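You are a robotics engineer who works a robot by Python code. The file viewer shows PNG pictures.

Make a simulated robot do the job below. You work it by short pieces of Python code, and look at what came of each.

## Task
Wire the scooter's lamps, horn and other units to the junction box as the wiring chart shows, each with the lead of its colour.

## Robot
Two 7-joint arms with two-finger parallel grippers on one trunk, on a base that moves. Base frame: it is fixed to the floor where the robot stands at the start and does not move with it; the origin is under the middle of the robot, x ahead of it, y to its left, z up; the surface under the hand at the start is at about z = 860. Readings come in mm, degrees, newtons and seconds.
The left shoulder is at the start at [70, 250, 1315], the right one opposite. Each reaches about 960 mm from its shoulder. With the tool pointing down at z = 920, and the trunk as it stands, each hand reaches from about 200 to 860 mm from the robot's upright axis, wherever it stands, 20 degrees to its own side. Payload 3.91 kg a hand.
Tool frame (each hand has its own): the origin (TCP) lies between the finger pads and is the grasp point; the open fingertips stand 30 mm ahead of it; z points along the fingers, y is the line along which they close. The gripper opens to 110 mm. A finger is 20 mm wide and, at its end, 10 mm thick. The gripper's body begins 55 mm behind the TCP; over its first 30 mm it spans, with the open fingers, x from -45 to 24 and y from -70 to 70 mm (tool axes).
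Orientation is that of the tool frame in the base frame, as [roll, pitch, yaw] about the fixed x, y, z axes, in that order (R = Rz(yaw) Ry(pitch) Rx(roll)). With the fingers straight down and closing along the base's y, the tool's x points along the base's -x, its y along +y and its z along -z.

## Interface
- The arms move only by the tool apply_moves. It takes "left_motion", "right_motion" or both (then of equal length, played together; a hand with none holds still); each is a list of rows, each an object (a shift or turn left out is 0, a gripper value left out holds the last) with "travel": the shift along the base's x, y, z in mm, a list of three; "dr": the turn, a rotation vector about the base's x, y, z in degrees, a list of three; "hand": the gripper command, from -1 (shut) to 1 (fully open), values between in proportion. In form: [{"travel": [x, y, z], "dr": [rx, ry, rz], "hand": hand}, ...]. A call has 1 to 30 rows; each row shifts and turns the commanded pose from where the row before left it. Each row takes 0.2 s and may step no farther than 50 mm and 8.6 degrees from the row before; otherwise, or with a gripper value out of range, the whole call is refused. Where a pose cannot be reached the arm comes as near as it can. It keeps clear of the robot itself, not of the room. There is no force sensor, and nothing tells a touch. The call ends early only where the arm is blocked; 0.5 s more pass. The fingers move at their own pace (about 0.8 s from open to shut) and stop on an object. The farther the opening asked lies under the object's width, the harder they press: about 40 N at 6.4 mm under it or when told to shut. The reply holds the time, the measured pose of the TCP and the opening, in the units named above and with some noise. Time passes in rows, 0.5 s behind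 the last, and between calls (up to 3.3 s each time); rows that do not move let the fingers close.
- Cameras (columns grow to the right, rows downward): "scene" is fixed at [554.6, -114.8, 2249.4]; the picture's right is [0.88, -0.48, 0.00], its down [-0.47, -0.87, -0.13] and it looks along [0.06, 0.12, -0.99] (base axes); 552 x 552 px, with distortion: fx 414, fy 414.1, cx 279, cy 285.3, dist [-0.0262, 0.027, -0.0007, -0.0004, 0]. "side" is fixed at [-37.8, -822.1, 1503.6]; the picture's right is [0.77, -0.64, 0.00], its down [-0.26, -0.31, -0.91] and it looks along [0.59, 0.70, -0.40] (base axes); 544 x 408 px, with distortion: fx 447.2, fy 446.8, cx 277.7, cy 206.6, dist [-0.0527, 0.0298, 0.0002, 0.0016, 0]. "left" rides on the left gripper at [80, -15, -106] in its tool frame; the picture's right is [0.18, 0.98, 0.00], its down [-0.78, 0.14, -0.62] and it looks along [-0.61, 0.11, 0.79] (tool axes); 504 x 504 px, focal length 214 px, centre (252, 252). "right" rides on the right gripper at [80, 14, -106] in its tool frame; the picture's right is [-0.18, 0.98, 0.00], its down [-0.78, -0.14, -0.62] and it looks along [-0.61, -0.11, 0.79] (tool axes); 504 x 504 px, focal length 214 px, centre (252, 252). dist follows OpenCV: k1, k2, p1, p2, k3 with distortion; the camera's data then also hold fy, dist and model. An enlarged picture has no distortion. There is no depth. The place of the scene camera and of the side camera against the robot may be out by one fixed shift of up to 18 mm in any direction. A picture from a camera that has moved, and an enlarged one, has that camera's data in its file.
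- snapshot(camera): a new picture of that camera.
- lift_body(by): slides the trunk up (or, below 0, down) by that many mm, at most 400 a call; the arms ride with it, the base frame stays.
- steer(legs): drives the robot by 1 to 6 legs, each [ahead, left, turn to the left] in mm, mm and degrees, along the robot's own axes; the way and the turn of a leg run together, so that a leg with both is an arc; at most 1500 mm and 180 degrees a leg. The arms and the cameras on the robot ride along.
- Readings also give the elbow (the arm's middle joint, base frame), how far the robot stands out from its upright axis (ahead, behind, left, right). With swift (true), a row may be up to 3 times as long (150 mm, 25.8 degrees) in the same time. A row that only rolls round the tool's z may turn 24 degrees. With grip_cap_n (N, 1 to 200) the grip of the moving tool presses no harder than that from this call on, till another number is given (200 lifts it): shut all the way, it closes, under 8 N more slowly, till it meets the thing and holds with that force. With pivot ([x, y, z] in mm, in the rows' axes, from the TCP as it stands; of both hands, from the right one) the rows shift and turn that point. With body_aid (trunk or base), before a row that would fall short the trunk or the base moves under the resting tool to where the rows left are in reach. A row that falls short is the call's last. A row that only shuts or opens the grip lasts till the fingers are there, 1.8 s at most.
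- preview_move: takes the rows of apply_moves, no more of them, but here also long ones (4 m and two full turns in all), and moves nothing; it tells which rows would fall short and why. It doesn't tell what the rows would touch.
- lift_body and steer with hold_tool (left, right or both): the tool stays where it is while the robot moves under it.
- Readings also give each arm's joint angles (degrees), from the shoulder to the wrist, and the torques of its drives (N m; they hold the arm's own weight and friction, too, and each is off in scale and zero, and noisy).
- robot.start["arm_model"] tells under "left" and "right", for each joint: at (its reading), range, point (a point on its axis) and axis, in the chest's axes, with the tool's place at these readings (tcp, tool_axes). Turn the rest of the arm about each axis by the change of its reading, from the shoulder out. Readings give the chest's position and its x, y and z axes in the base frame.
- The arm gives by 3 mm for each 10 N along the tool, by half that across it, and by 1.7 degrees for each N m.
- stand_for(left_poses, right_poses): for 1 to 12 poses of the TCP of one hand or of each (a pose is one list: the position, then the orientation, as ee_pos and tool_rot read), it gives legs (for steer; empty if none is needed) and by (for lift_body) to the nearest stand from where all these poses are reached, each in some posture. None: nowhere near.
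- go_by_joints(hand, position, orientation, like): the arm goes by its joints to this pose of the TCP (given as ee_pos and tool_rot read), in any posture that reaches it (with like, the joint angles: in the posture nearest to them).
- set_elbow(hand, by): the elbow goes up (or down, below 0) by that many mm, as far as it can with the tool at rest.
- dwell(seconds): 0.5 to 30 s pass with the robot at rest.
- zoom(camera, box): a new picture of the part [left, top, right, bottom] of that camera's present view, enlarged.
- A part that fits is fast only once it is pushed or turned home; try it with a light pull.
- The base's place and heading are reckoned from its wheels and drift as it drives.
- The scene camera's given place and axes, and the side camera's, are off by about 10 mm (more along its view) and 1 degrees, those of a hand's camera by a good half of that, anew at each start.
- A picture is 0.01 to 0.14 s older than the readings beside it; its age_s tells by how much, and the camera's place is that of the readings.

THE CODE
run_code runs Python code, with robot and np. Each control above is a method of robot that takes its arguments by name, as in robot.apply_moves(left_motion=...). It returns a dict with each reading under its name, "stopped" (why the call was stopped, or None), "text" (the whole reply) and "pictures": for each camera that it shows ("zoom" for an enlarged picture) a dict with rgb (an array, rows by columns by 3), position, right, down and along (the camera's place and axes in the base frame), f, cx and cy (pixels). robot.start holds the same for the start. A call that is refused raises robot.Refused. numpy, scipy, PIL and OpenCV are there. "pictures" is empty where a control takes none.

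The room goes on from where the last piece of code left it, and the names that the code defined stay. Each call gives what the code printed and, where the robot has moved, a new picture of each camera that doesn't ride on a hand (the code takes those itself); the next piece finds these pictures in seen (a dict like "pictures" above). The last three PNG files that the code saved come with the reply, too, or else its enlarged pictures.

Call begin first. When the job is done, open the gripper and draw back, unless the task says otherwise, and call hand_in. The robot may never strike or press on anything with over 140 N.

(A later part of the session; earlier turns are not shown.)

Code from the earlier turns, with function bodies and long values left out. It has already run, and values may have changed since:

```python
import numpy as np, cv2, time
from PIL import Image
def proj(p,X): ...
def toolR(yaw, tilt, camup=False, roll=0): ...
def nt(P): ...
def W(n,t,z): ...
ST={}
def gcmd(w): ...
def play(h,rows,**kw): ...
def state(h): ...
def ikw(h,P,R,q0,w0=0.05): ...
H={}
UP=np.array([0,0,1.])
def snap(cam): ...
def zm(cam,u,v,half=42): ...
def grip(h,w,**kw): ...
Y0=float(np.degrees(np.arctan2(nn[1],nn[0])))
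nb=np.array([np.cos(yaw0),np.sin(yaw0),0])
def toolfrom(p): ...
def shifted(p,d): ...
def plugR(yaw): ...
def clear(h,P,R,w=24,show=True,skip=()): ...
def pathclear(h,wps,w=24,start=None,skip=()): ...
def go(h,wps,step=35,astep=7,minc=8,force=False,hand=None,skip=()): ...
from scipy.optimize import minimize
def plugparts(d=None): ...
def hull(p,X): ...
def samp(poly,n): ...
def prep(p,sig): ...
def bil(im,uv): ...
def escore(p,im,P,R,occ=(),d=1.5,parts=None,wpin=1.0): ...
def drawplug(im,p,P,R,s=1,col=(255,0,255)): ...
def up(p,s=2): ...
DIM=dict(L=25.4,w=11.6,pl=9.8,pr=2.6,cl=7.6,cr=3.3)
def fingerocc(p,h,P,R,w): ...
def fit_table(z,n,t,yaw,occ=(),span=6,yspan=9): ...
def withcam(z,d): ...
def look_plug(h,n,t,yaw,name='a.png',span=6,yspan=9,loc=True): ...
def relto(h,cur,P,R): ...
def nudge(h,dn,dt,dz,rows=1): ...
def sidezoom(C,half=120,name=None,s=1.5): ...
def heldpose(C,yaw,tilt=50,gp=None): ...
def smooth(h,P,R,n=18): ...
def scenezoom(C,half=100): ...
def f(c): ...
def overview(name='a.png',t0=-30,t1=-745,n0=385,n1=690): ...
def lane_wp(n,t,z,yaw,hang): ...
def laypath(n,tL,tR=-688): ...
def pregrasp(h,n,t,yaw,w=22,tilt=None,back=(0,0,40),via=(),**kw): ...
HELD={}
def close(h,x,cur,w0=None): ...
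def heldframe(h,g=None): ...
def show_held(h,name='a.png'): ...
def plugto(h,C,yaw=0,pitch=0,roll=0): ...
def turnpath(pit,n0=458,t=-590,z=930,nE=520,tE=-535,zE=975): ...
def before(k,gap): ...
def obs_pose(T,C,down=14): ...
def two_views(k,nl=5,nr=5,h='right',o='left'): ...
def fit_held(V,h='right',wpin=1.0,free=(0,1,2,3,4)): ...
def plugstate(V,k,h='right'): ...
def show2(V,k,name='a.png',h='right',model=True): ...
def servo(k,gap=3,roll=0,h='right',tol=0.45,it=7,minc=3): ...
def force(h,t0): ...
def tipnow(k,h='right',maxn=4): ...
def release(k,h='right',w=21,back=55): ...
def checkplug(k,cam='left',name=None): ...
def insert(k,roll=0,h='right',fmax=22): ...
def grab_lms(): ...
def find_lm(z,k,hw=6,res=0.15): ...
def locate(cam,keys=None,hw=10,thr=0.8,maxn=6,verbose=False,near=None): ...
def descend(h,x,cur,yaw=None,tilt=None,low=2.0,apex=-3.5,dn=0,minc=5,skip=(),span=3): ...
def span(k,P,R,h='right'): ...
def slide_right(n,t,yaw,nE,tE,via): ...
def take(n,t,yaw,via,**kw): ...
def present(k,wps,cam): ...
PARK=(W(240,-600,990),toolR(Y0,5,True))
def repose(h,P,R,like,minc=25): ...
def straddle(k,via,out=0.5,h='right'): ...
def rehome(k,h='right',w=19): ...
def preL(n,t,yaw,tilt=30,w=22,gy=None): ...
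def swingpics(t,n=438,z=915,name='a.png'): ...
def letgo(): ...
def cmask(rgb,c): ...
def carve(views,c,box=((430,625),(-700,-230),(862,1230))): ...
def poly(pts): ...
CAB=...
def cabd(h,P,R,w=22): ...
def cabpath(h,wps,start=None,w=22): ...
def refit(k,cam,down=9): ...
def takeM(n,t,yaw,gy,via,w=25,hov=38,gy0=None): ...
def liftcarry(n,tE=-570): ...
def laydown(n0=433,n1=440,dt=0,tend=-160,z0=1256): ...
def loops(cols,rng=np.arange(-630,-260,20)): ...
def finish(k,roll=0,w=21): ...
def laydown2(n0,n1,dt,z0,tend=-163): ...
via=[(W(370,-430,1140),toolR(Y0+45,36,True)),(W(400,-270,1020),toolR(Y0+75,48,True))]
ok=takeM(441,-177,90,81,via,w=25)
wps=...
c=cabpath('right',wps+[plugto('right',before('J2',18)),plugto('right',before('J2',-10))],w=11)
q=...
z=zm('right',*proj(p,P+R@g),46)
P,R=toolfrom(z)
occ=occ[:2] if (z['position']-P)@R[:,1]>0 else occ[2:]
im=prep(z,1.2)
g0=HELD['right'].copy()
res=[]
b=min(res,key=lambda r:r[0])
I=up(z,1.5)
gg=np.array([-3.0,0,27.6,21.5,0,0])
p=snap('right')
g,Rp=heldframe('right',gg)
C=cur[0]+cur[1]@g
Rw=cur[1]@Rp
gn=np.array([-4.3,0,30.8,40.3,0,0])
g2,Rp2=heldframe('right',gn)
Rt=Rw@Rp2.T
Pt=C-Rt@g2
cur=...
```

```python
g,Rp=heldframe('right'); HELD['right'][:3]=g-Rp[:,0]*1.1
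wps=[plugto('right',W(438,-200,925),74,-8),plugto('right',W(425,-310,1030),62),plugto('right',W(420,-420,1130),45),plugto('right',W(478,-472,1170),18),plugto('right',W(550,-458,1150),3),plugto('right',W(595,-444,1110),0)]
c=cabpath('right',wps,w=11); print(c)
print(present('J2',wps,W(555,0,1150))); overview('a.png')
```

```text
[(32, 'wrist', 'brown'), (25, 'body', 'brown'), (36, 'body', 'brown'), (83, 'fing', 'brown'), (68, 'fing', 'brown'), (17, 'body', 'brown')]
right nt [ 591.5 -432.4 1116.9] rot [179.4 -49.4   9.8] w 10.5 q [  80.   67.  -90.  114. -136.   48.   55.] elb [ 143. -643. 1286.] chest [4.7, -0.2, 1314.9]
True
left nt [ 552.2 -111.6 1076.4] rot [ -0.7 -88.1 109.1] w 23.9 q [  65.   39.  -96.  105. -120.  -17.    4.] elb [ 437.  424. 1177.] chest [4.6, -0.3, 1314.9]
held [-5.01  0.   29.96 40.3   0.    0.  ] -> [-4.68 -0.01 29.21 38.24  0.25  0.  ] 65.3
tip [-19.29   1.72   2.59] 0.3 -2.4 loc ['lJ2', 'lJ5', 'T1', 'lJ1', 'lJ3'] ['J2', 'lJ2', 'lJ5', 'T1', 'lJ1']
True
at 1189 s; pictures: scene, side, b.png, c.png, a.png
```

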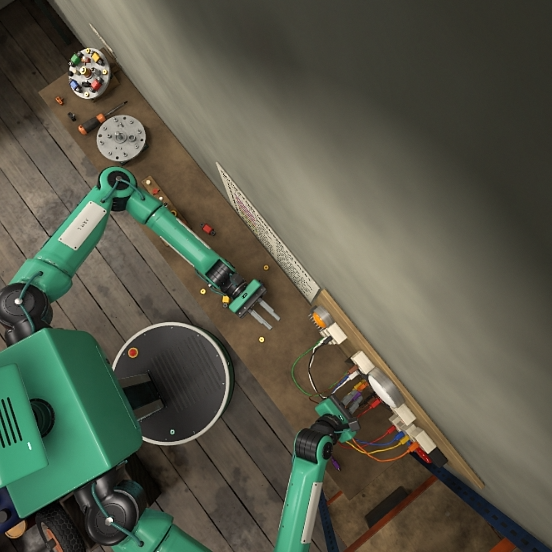

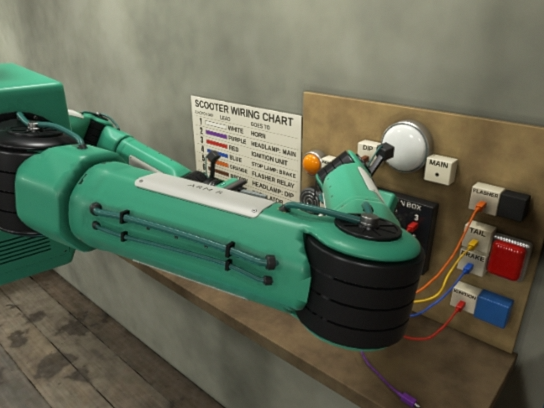

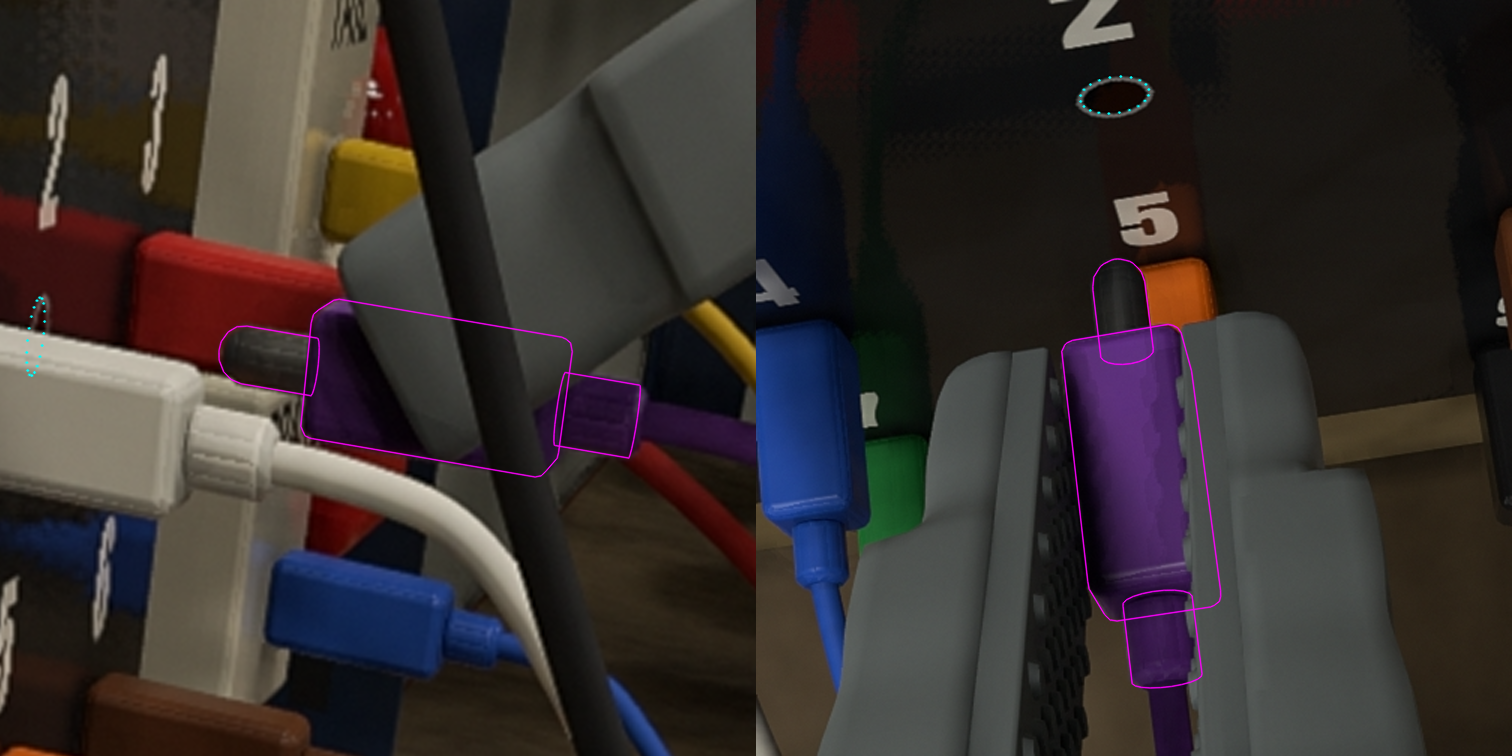

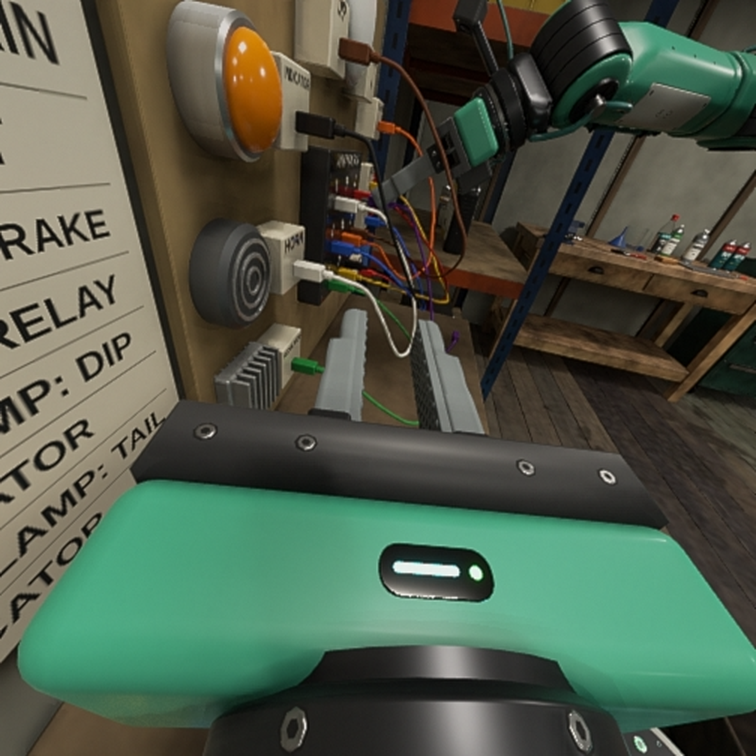

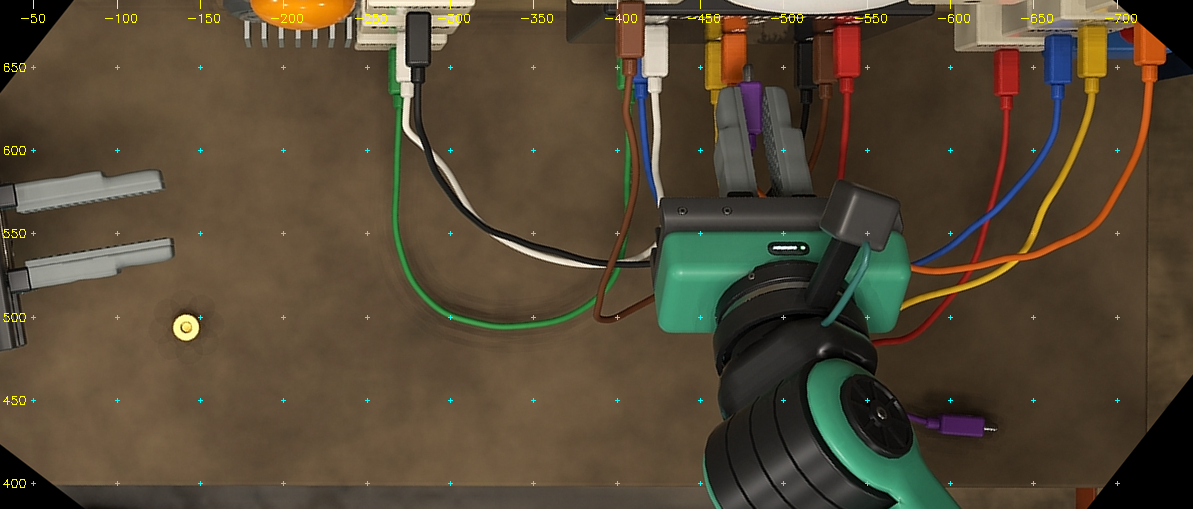

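```python
V=two_views('J2'); fit_held(V)
if finish('J2'):
    wps=[(W(500,-470,1200),toolR(Y0,48,True)),(W(370,-590,1130),toolR(Y0-20,30,True))]; print(cabpath('right',wps))
    print(go('right',wps)); state('right'); overview('c.png')
```

```text
held [-4.68 -0.01 29.21 38.24  0.25  0.  ] -> [-4.69  0.   29.21 38.24  0.26  0.  ] 65.7
  servo [-19.01   1.73   2.18] 0.29 -2.4 ['J2', 'lJ2', 'lJ5', 'T1']
  servo [-4.13 -1.22 -1.22] -0.13 -0.3 ['J2', 'lJ2', 'T1', 'lJ1']
  servo [-4.53 -0.37 -0.39] -0.26 -0.17 ['J2', 'lJ2', 'T1', 'lJ1']
  near [-2.21 -0.58  0.17] ['J2', 'lJ2', 'T1', 'lJ1']
  near [-0.72 -0.83 -0.07] ['J2', 'lJ2', 'T1', 'lJ1']
  near [ 0.42 -0.04  0.38] ['lJ2', 'T1', 'lJ1', 'lJ3']
  push [ 1.65 -0.03  0.41] -0.3 -0.6 F [4.1 1.4 1.1] 4
  push [ 3.23 -0.02  0.29] -0.3 -0.5 F [ 6.8  1.2 -0.5] 4
  push [4.7  0.   0.32] -0.1 -0.7 F [9.6 0.7 1.2] 4
  push [ 8.33 -0.03  0.3 ] -0.1 -0.5 F [9.1 0.8 0.1] 4
  push [ 9.34 -0.02  0.32] -0.1 -0.4 F [12.3  1.3 -0.4] 4
  home [ 9.32 -0.03  0.24] F [17.2 -0.2  1.7]
  pull [ 9.34 -0.01  0.31] F [-5.5  2.4  2.1] back 8.8
  rest F [1.2 1.5 1.2]
OK True
tip [9.29 0.01 0.4 ] -0.1 -0.19 loc ['lJ2', 'lJ5', 'T1', 'lJ1', 'lJ6'] ['lJ2', 'T1', 'lJ1', 'lJ3', 'lJ4']
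[(25, 'body', 'brown'), (89, 'fing', 'brown')]
err [-1.2 -3.6  2.2]
True
right nt [ 368.8 -593.6 1132.2] rot [-179.9  -30.   -11.1] w 20.7 q [  84.  100.  -86.  126. -109.   64.   41.] elb [ -85. -643. 1311.] chest [3.5, -1.2, 1304.9]
at 1203 s; pictures: scene, side, a.png, b.png, c.png
```

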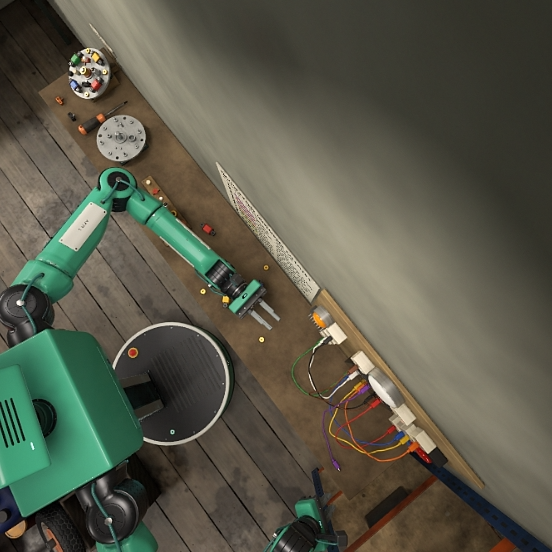

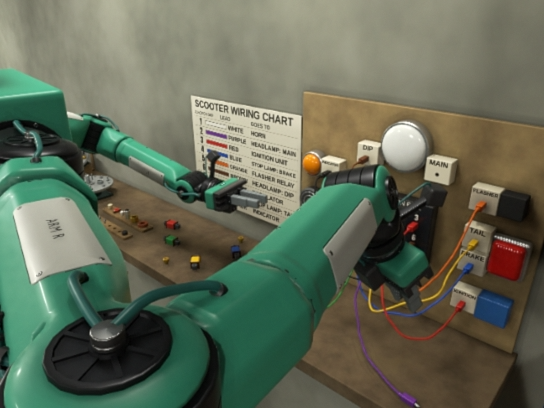

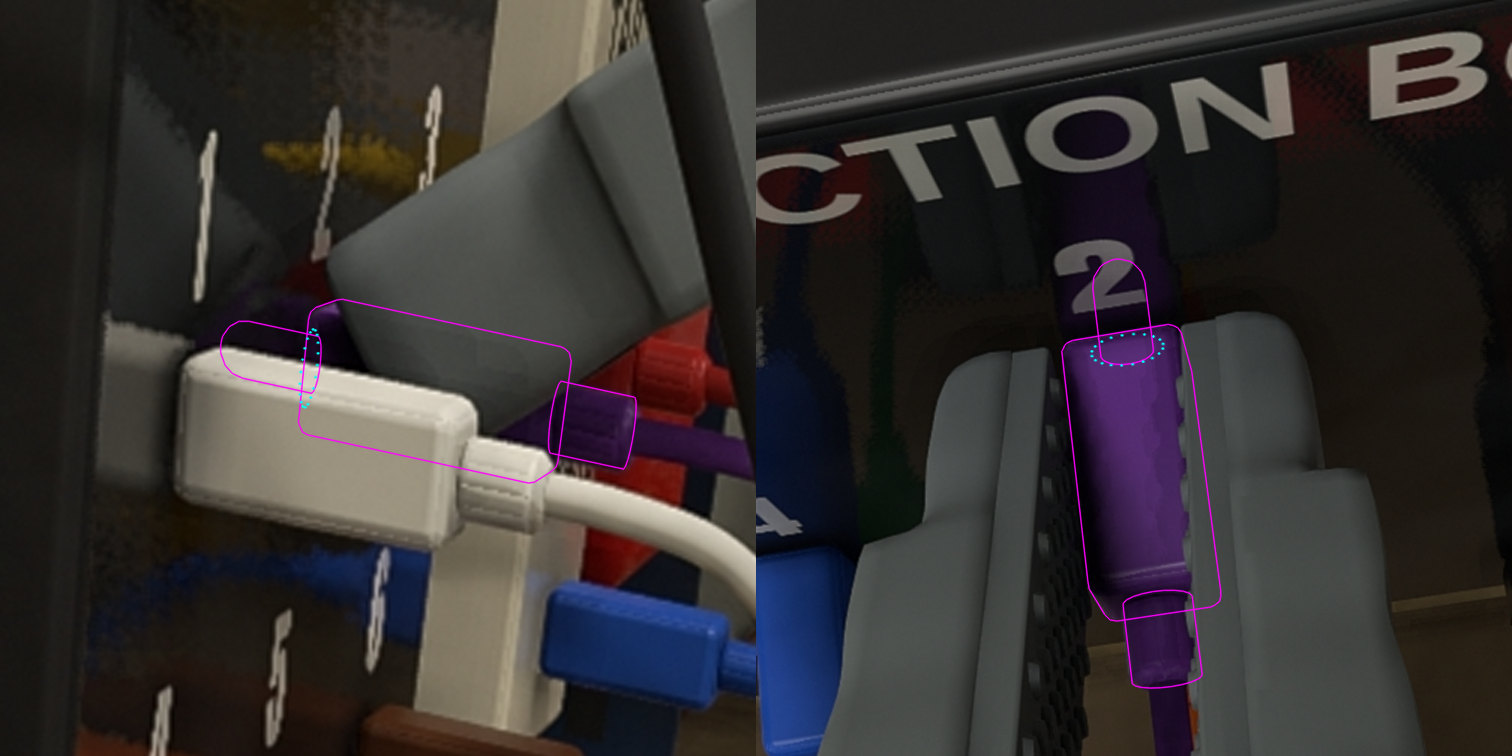

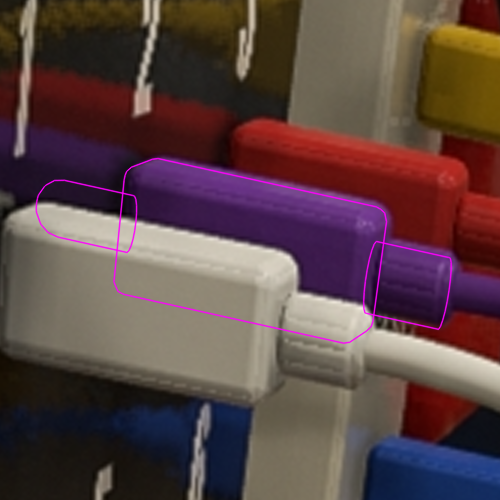

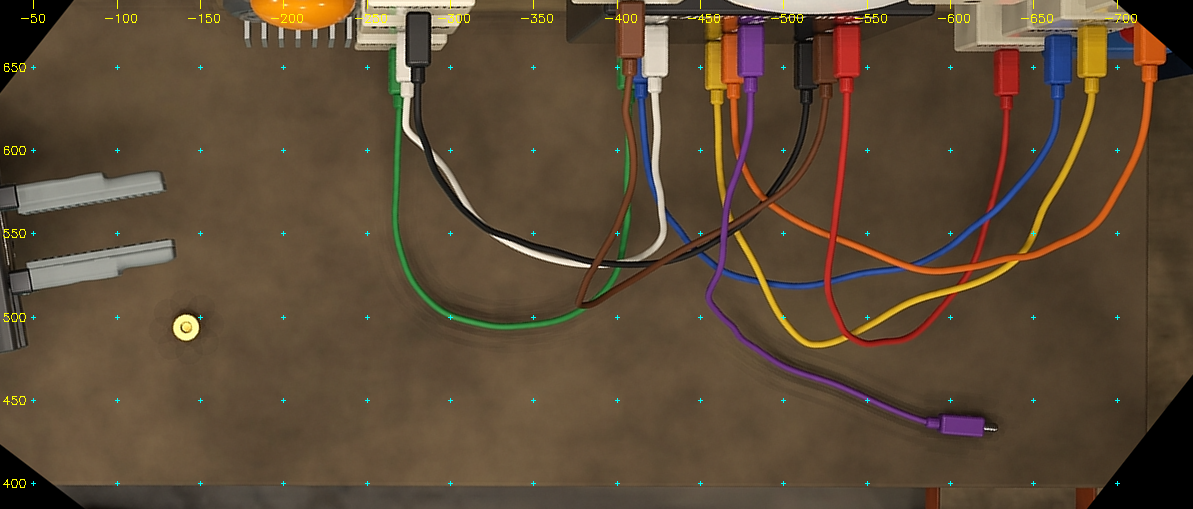

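```python
CAB['brown']=poly([(618,-484,1046),(575,-470,1035),(540,-420,1035),(510,-355,1060),(545,-355,1130),(590,-362,1195),(618,-359,1209)])
CAB['purple']=poly([(618,-436,1092),(575,-430,1078),(540,-425,1040),(512,-428,980),(485,-455,925),(465,-505,885)])
via=[(W(385,-610,1010),toolR(Y0-55,38,True))]
print(takeM(434,-607,-94,-79,via,w=28,hov=32,gy0=-69))
```

```text
[(97, 'body', 'red'), (19, 'body', 'red')]
right nt [ 428.  -582.5  920. ] rot [-180.   -50.1  -59.7] w 27.8 q [  64.   68. -102.  110. -161.   85.  125.] elb [ 119. -639. 1234.] chest [4.8, -0.1, 1315.9]
plug [ 433.85 -606.31  -94.7 ] score 49.5 tool [ 426.49 -583.06  921.63] loc [] [0. 0. 0.]
err [-3.2  2.5 -0.2]
plug [ 433.75 -605.73  -94.65] score 44.7 tool [ 429.24 -585.04  900.03] loc [] [0. 0. 0.]
plug [ 433.53 -606.56  -94.71] score 42.5 tool [ 430.34 -585.9   891.03] loc [] [0. 0. 0.]
plug [ 433.88 -606.93  -94.7 ] score 41.5 tool [ 429.28 -585.87  889.58] loc [] [0. 0. 0.]
grasp err [-0.77  1.37 -0.17]
width 11.0
held [-3.91  0.   31.25 39.71  0.    0.  ]
True
at 1209 s; pictures: scene, side, b.png, a.png
```

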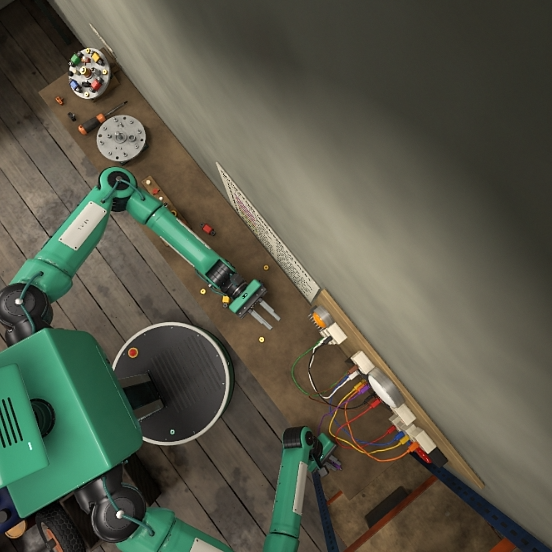

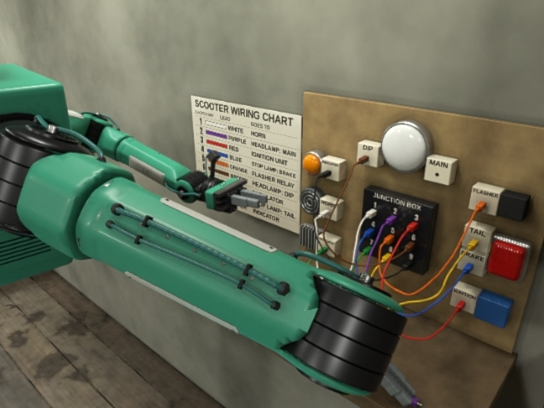

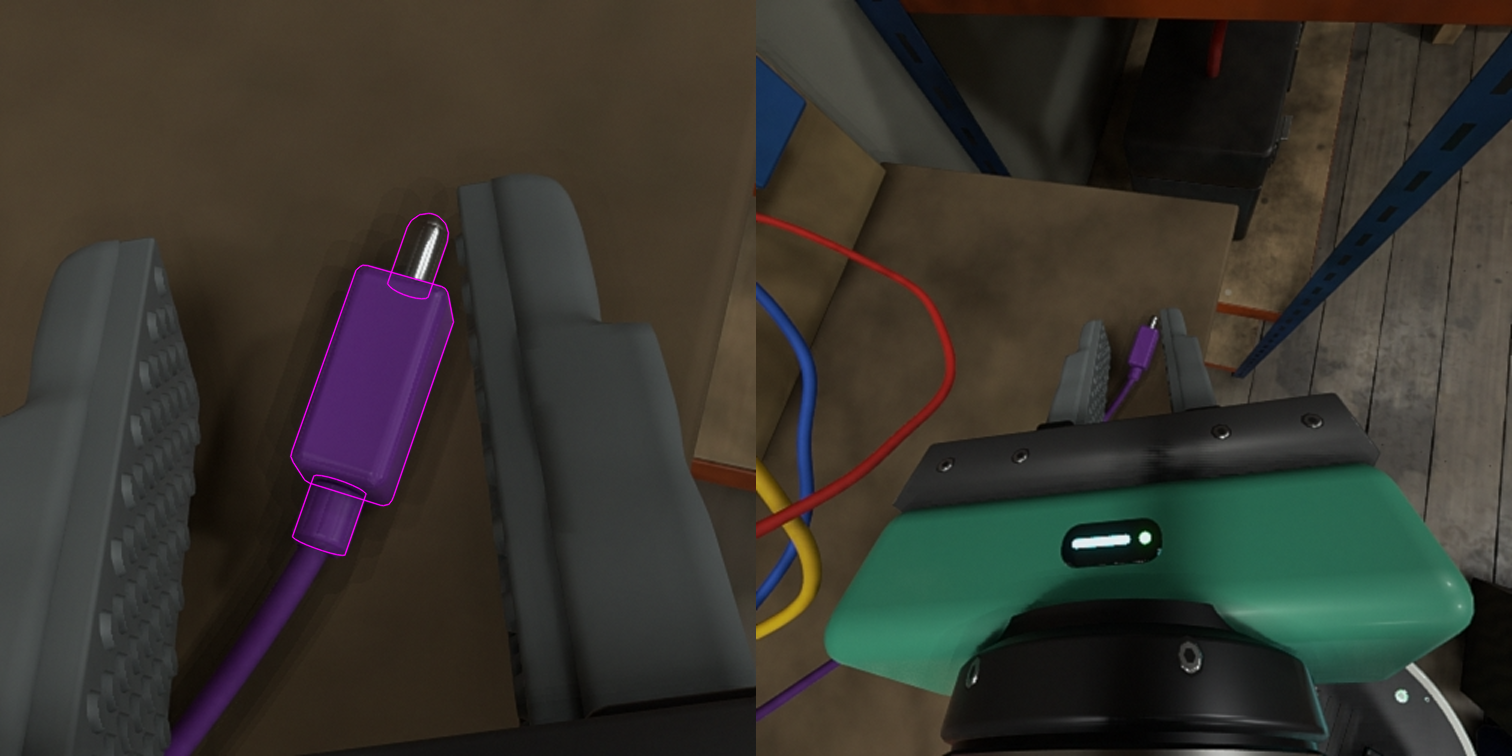

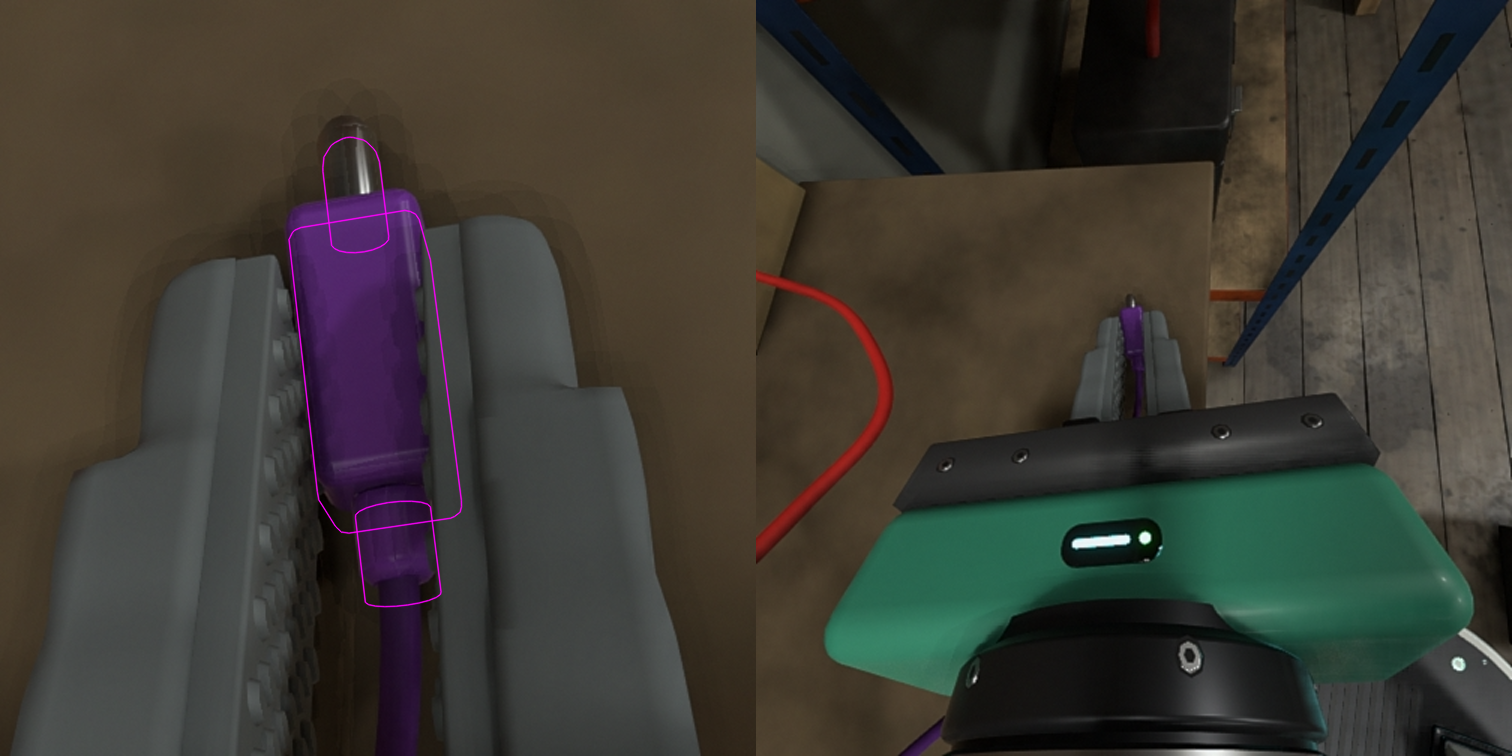

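```python
g,Rp=heldframe('right'); HELD['right'][:3]=g+Rp[:,0]*2; CAB.pop('purple')
wps=[plugto('right',W(424,-592,900),-66),plugto('right',W(410,-555,985),-52,-12),plugto('right',W(422,-540,1100),-32,-16),plugto('right',W(490,-522,1190),-10,-6),plugto('right',W(570,-515,1212),0)]
c=cabpath('right',wps+[plugto('right',before('MAIN',18))],w=11); print(c,[span('J2',*w) for w in wps])
q=np.array(ST['right_joint angles']); mm=[]
for P,R in wps:
    q,e,m=ikw('right',P,R,q,0.2); print(q.round(0),round(e,1),round(m,1)); mm.append(e)
if min(c)[0]>7 and max(mm)<3:
    print(present('MAIN',wps,W(510,-40,1270))); overview('a.png')
```

```text
[(13, 'body', 'red'), (34, 'body', 'red'), (71, 'fing', 'red'), (115, 'fing', 'orange'), (95, 'fing', 'orange'), (85, 'fing', 'orange')] [342, 297, 274, 246, 209]
[  64.   69. -104.  113. -163.   84.  125.] 0.2 0.7
[  72.   80.  -98.  126. -148.   77.  103.] 0.4 16.1
[  82.   88.  -88.  130. -126.   73.   71.] 0.6 14.0
[  88.   87.  -82.  125. -117.   62.   46.] 0.5 19.1
[  88.   79.  -81.  114. -113.   52.   33.] 0.3 30.1
right nt [ 587.5 -512.1 1231.6] rot [-179.9  -50.4    9.2] w 11.0 q [  89.   74.  -83.  109. -114.   52.   34.] elb [  96. -651. 1314.] chest [3.0, -0.6, 1314.7]
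True
left nt [ 518.2 -153.9 1199.4] rot [  1.5 -88.2 111.1] w 23.9 q [  41.   27.  -52.  118. -128.   24.    1.] elb [ 377.  357. 1045.] chest [5.2, -1.3, 1311.8]
held [-2.63  0.   32.79 39.71  0.    0.  ] -> [-2.56  0.04 32.86 40.51 -0.31  0.  ] 66.6
tip [-18.18  -0.2    1.54] -0.36 0.91 loc ['MAIN', 'aMAIN', 'bMAIN', 'T2', 'lJ3'] ['MAIN', 'aMAIN', 'bMAIN', 'aFLA', 'bFLA']
True
at 1218 s; pictures: scene, side, b.png, c.png, a.png
```

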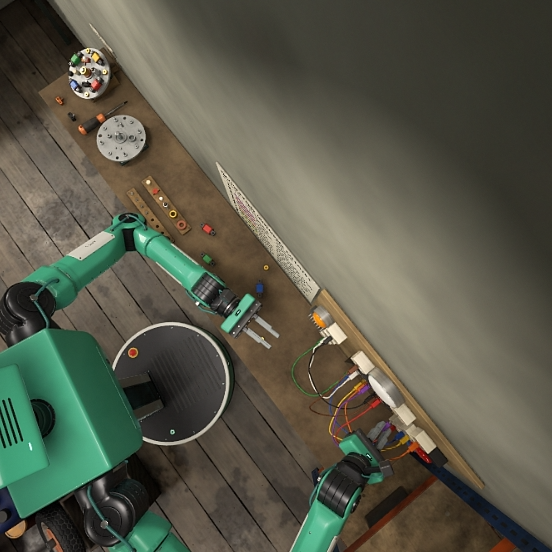

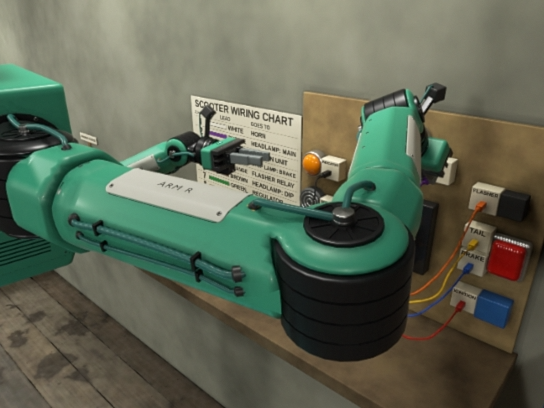

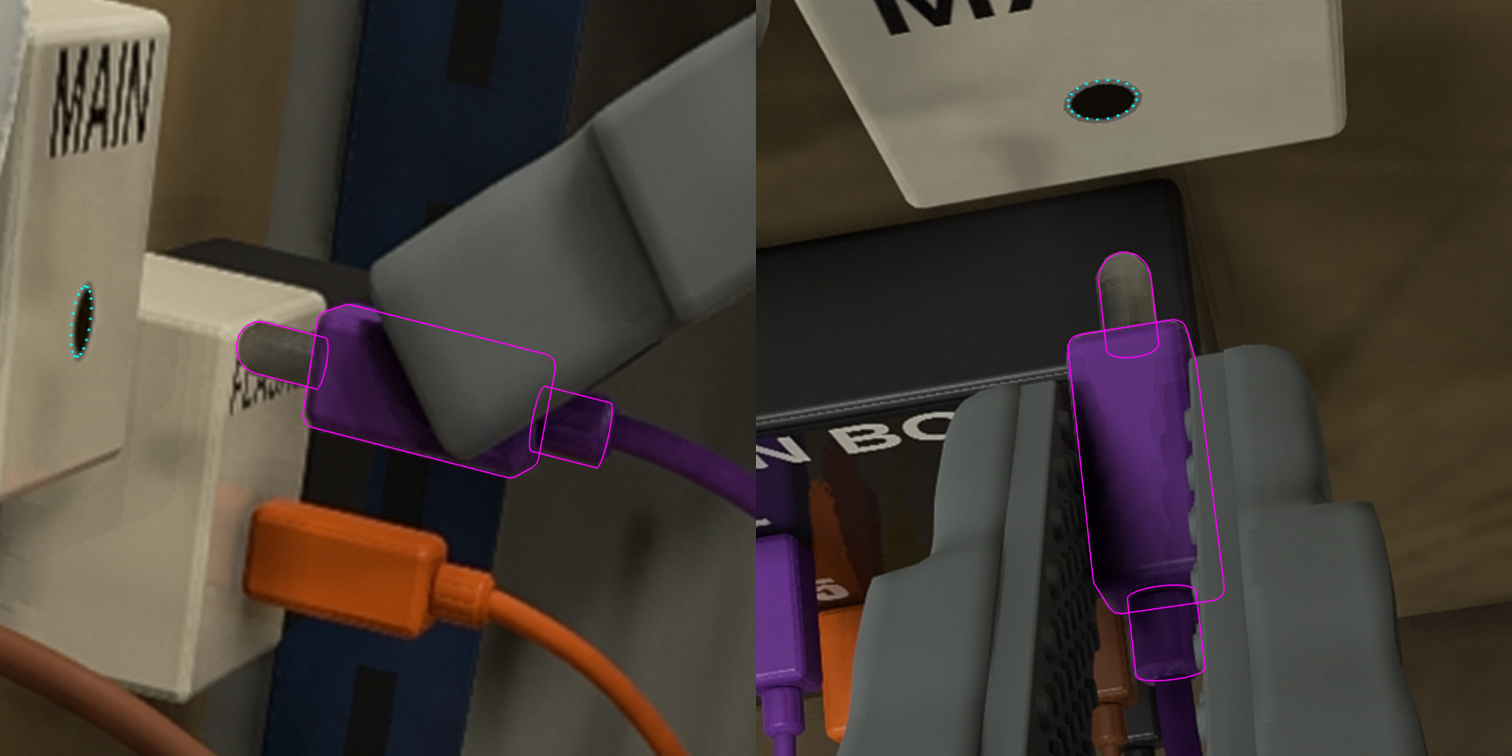

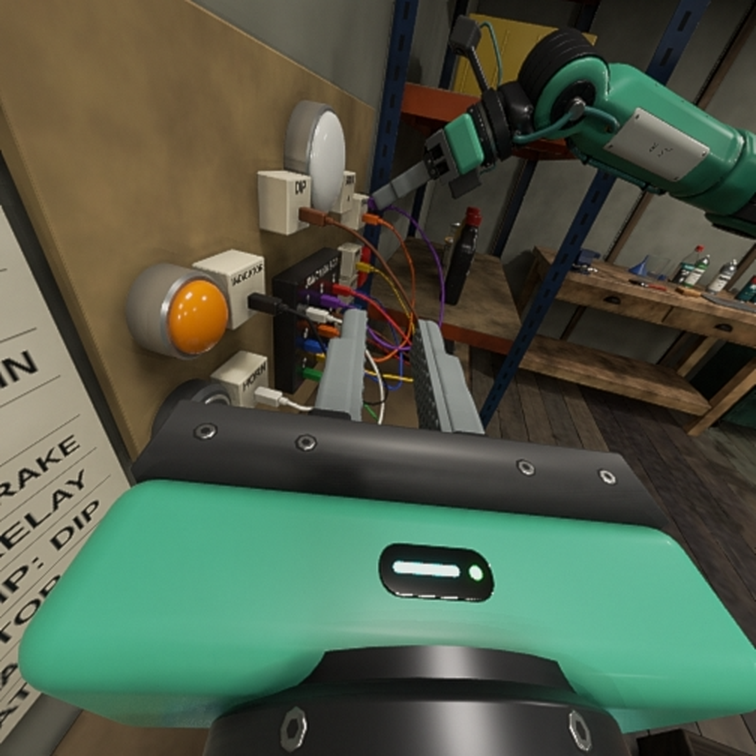

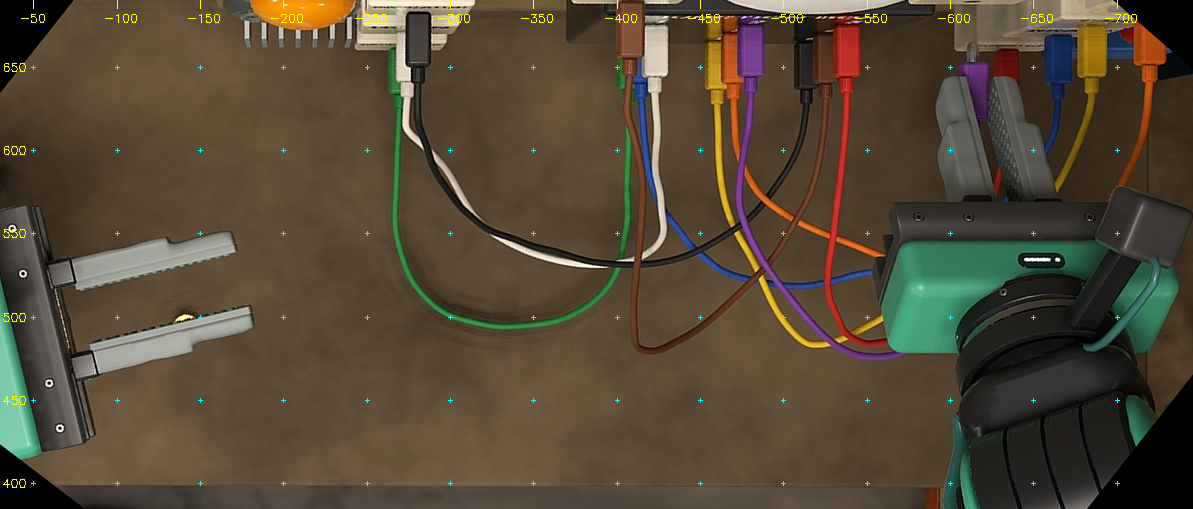

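```python
if finish('MAIN',w=19):
    wps=[(W(480,-520,1310),toolR(Y0,46,True)),(W(370,-570,1220),toolR(Y0,28,True)),PARK]
    print(go('right',wps)); state('right'); overview('c.png')
```

```text
servo [-18.16  -0.19   1.5 ] -0.37 0.91 ['MAIN', 'aMAIN', 'bMAIN', 'aFLA']
  servo [-4.75 -0.12 -0.51] 0.13 0.03 ['MAIN', 'aMAIN', 'bMAIN', 'aFLA']
  near [-2.61  0.78  0.54] ['MAIN', 'aMAIN', 'bMAIN', 'aFLA']
  near [-0.83  0.23  0.29] ['MAIN', 'aMAIN', 'bMAIN', 'aFLA']
  near [ 0.4  -0.19  0.16] ['aMAIN', 'bMAIN', 'aFLA', 'bFLA']
  push [ 1.92 -0.19  0.11] 0.2 -0.2 F [ 2.7 -0.9  1.4] 4
  push [ 3.59 -0.21  0.04] 0.3 -0.3 F [ 6.4 -1.8 -0.3] 4
  push [ 4.59 -0.2   0.22] 0.2 -0.2 F [ 7.  -1.4  0.7] 4
  push [ 5.47 -0.22 -0.19] 0.2 -0.4 F [10.1 -1.2  0.4] 4
  push [ 9.48 -0.18  0.05] 0.2 -0.4 F [ 8.9 -1.3  0.6] 4
  home [ 9.5  -0.17  0.09] F [14.2 -2.   1.1]
  pull [ 9.63 -0.19 -0.08] F [-4.9 -0.9  2. ] back 8.8
  rest F [-1.1 -1.7  1.2]
OK True
tip [ 9.55 -0.18  0.01] 0.22 -0.06 loc ['aMAIN', 'bMAIN', 'T2', 'lJ3', 'T1'] ['aMAIN', 'bMAIN', 'aFLA', 'bFLA', 'T1']
True
right nt [ 240.9 -601.6  989. ] rot [-180.    -5.3    9.3] w 18.6 q [  76.  105. -103.  121. -102.   61.    9.] elb [-117. -633. 1332.] chest [3.2, -2.3, 1315.3]
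at 1232 s; pictures: scene, side, a.png, b.png, c.png
```

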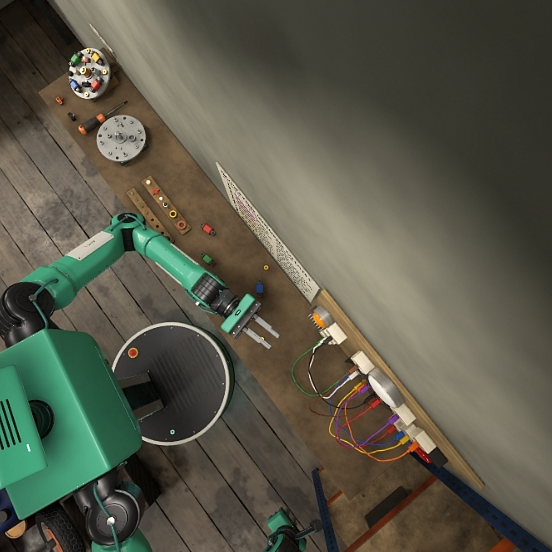

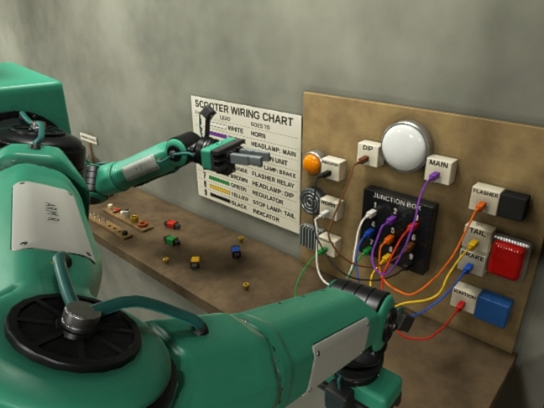

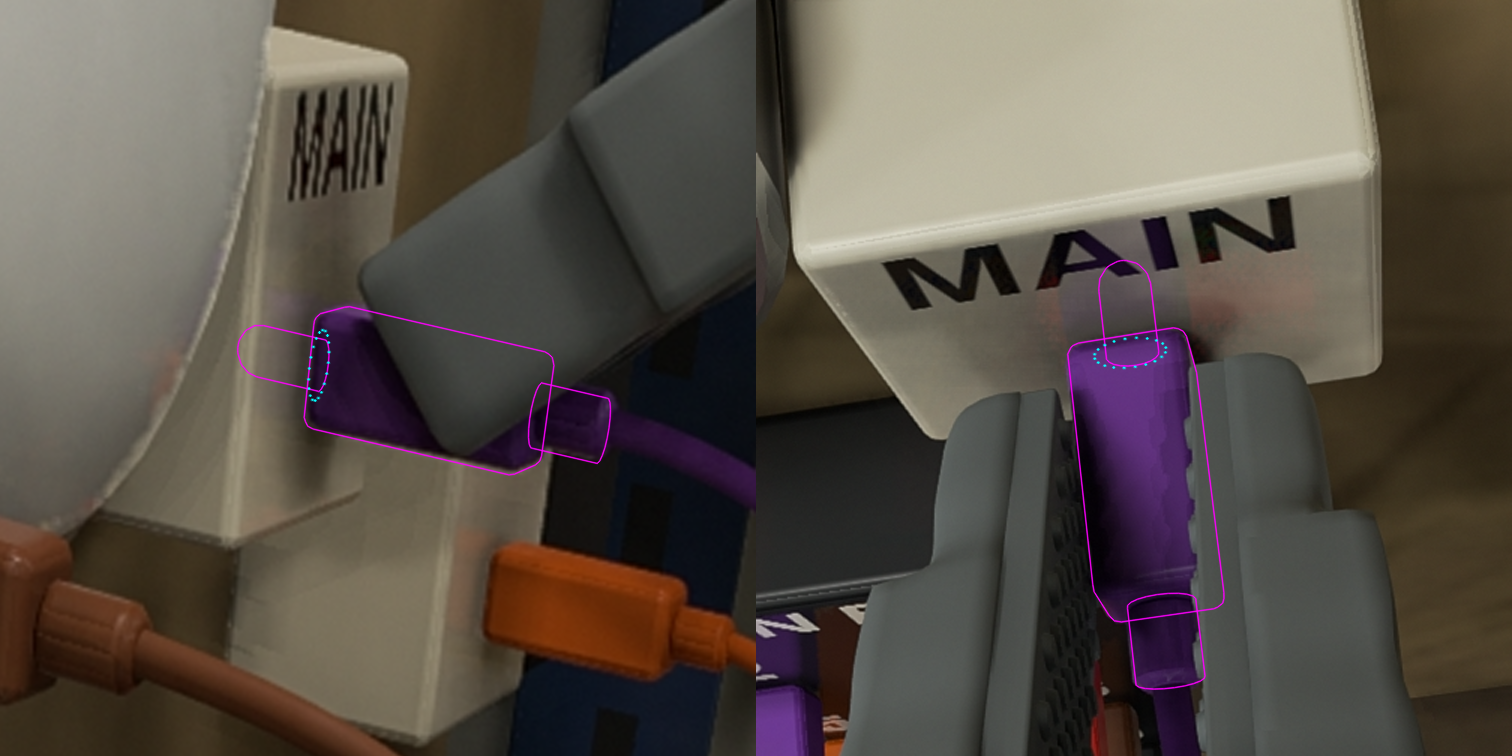

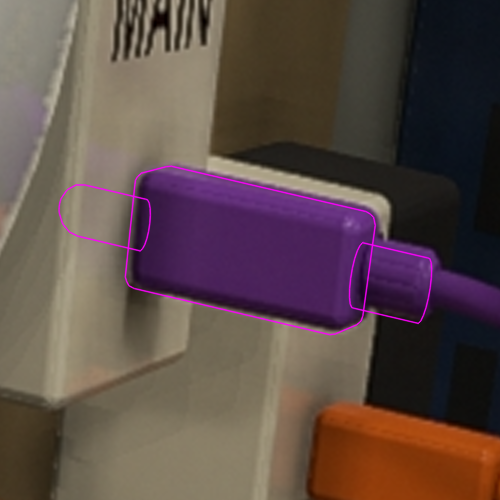

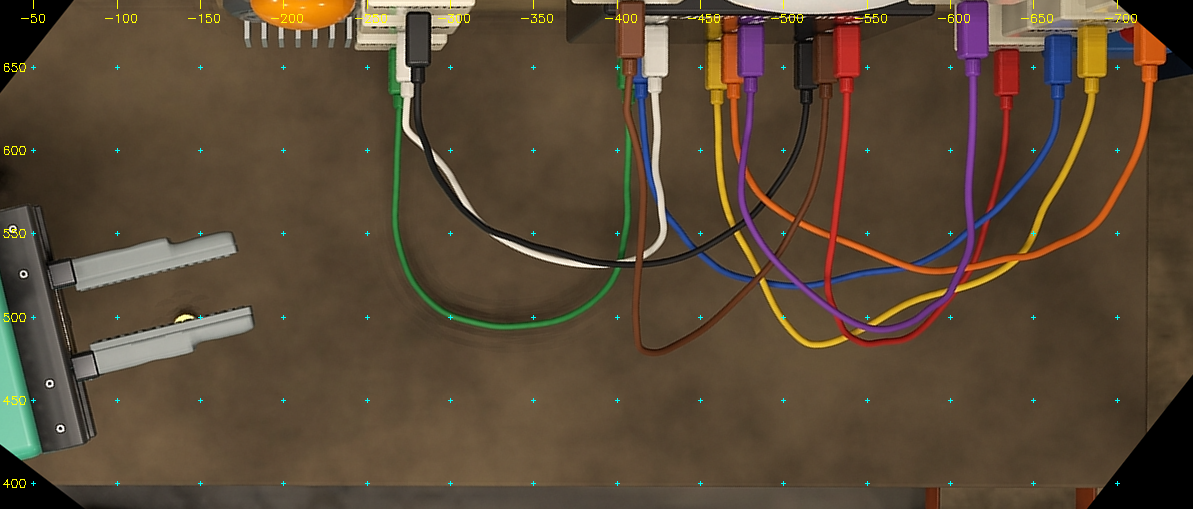

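```python
def inspect_plug(k,cam='left'):
    p,d,ks=locate(cam,near=H[k],maxn=5,thr=0.72); C=H[k]-nb*DIM['L']/2; z=shifted(zm(cam,*proj(p,C)),d)
    im=prep(z,0.8); best=max((escore(z,im,C-nb*o+UP*dz,plugR(0),(),1.2,wpin=0.),o) for o in np.arange(-1,5,0.1) for dz in (-0.6,-0.3,0,0.3,0.6))
    s=int(np.clip(np.linalg.norm(z['position']-C)/170,2,3)); I=up(z,s); drawplug(I,z,C,plugR(0),s); u,v=np.clip(proj(z,C)*s,190,504*s-190).astype(int); I=np.ascontiguousarray(I[v-150:v+150,u-190:u+190])
    cv2.putText(I,'%s %.1f'%(k,best[1]),(6,26),0,0.9,(0,255,255),2); print(k,'out %.1f'%best[1],'score %.0f'%best[0],len(ks)); return I
def sheet(ims,name,c=4):
    ims=ims+[np.zeros_like(ims[0])]*(-len(ims)%c); Image.fromarray(np.vstack([np.hstack(ims[i:i+c]) for i in range(0,len(ims),c)])).save(name)
P,R=obs_pose(W(640,-520,1130),W(520,-30,1225),9); print(go('left',[(P,R)]))
a=[inspect_plug(k) for k in ('MAIN','FLA','TAIL','BRAKE','DIP','J1','J2','J3')]; sheet(a,'a.png')
P,R=obs_pose(W(640,-440,1020),W(545,10,1110),9); print(go('left',[(P,R)]))
b=[inspect_plug(k) for k in ('J4','J5','J6','J7','J8','J9','IGN')]
P,R=obs_pose(W(640,-266,1054),W(550,90,1110),9); print(go('left',[(P,R)]))
b+=[inspect_plug(k) for k in ('IND','HORN','REG')]; sheet(b,'b.png')
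```

```text
True
MAIN out 0.6 score 43 5
FLA out 0.6 score 42 5
TAIL out 0.8 score 51 5
BRAKE out 0.8 score 39 3
DIP out 0.6 score 28 5
J1 out 0.3 score 43 5
J2 out 0.5 score 43 5
J3 out 0.5 score 51 5
True
J4 out 0.5 score 48 5
J5 out 0.5 score 33 5
J6 out 0.6 score 28 5
J7 out 0.5 score 43 5
J8 out 0.7 score 46 5
J9 out 0.3 score 24 5
IGN out 0.5 score 40 5
True
IND out 0.3 score 35 5
HORN out 0.5 score 41 5
REG out 0.5 score 44 5
at 1236 s; pictures: scene, side, a.png, b.png
```

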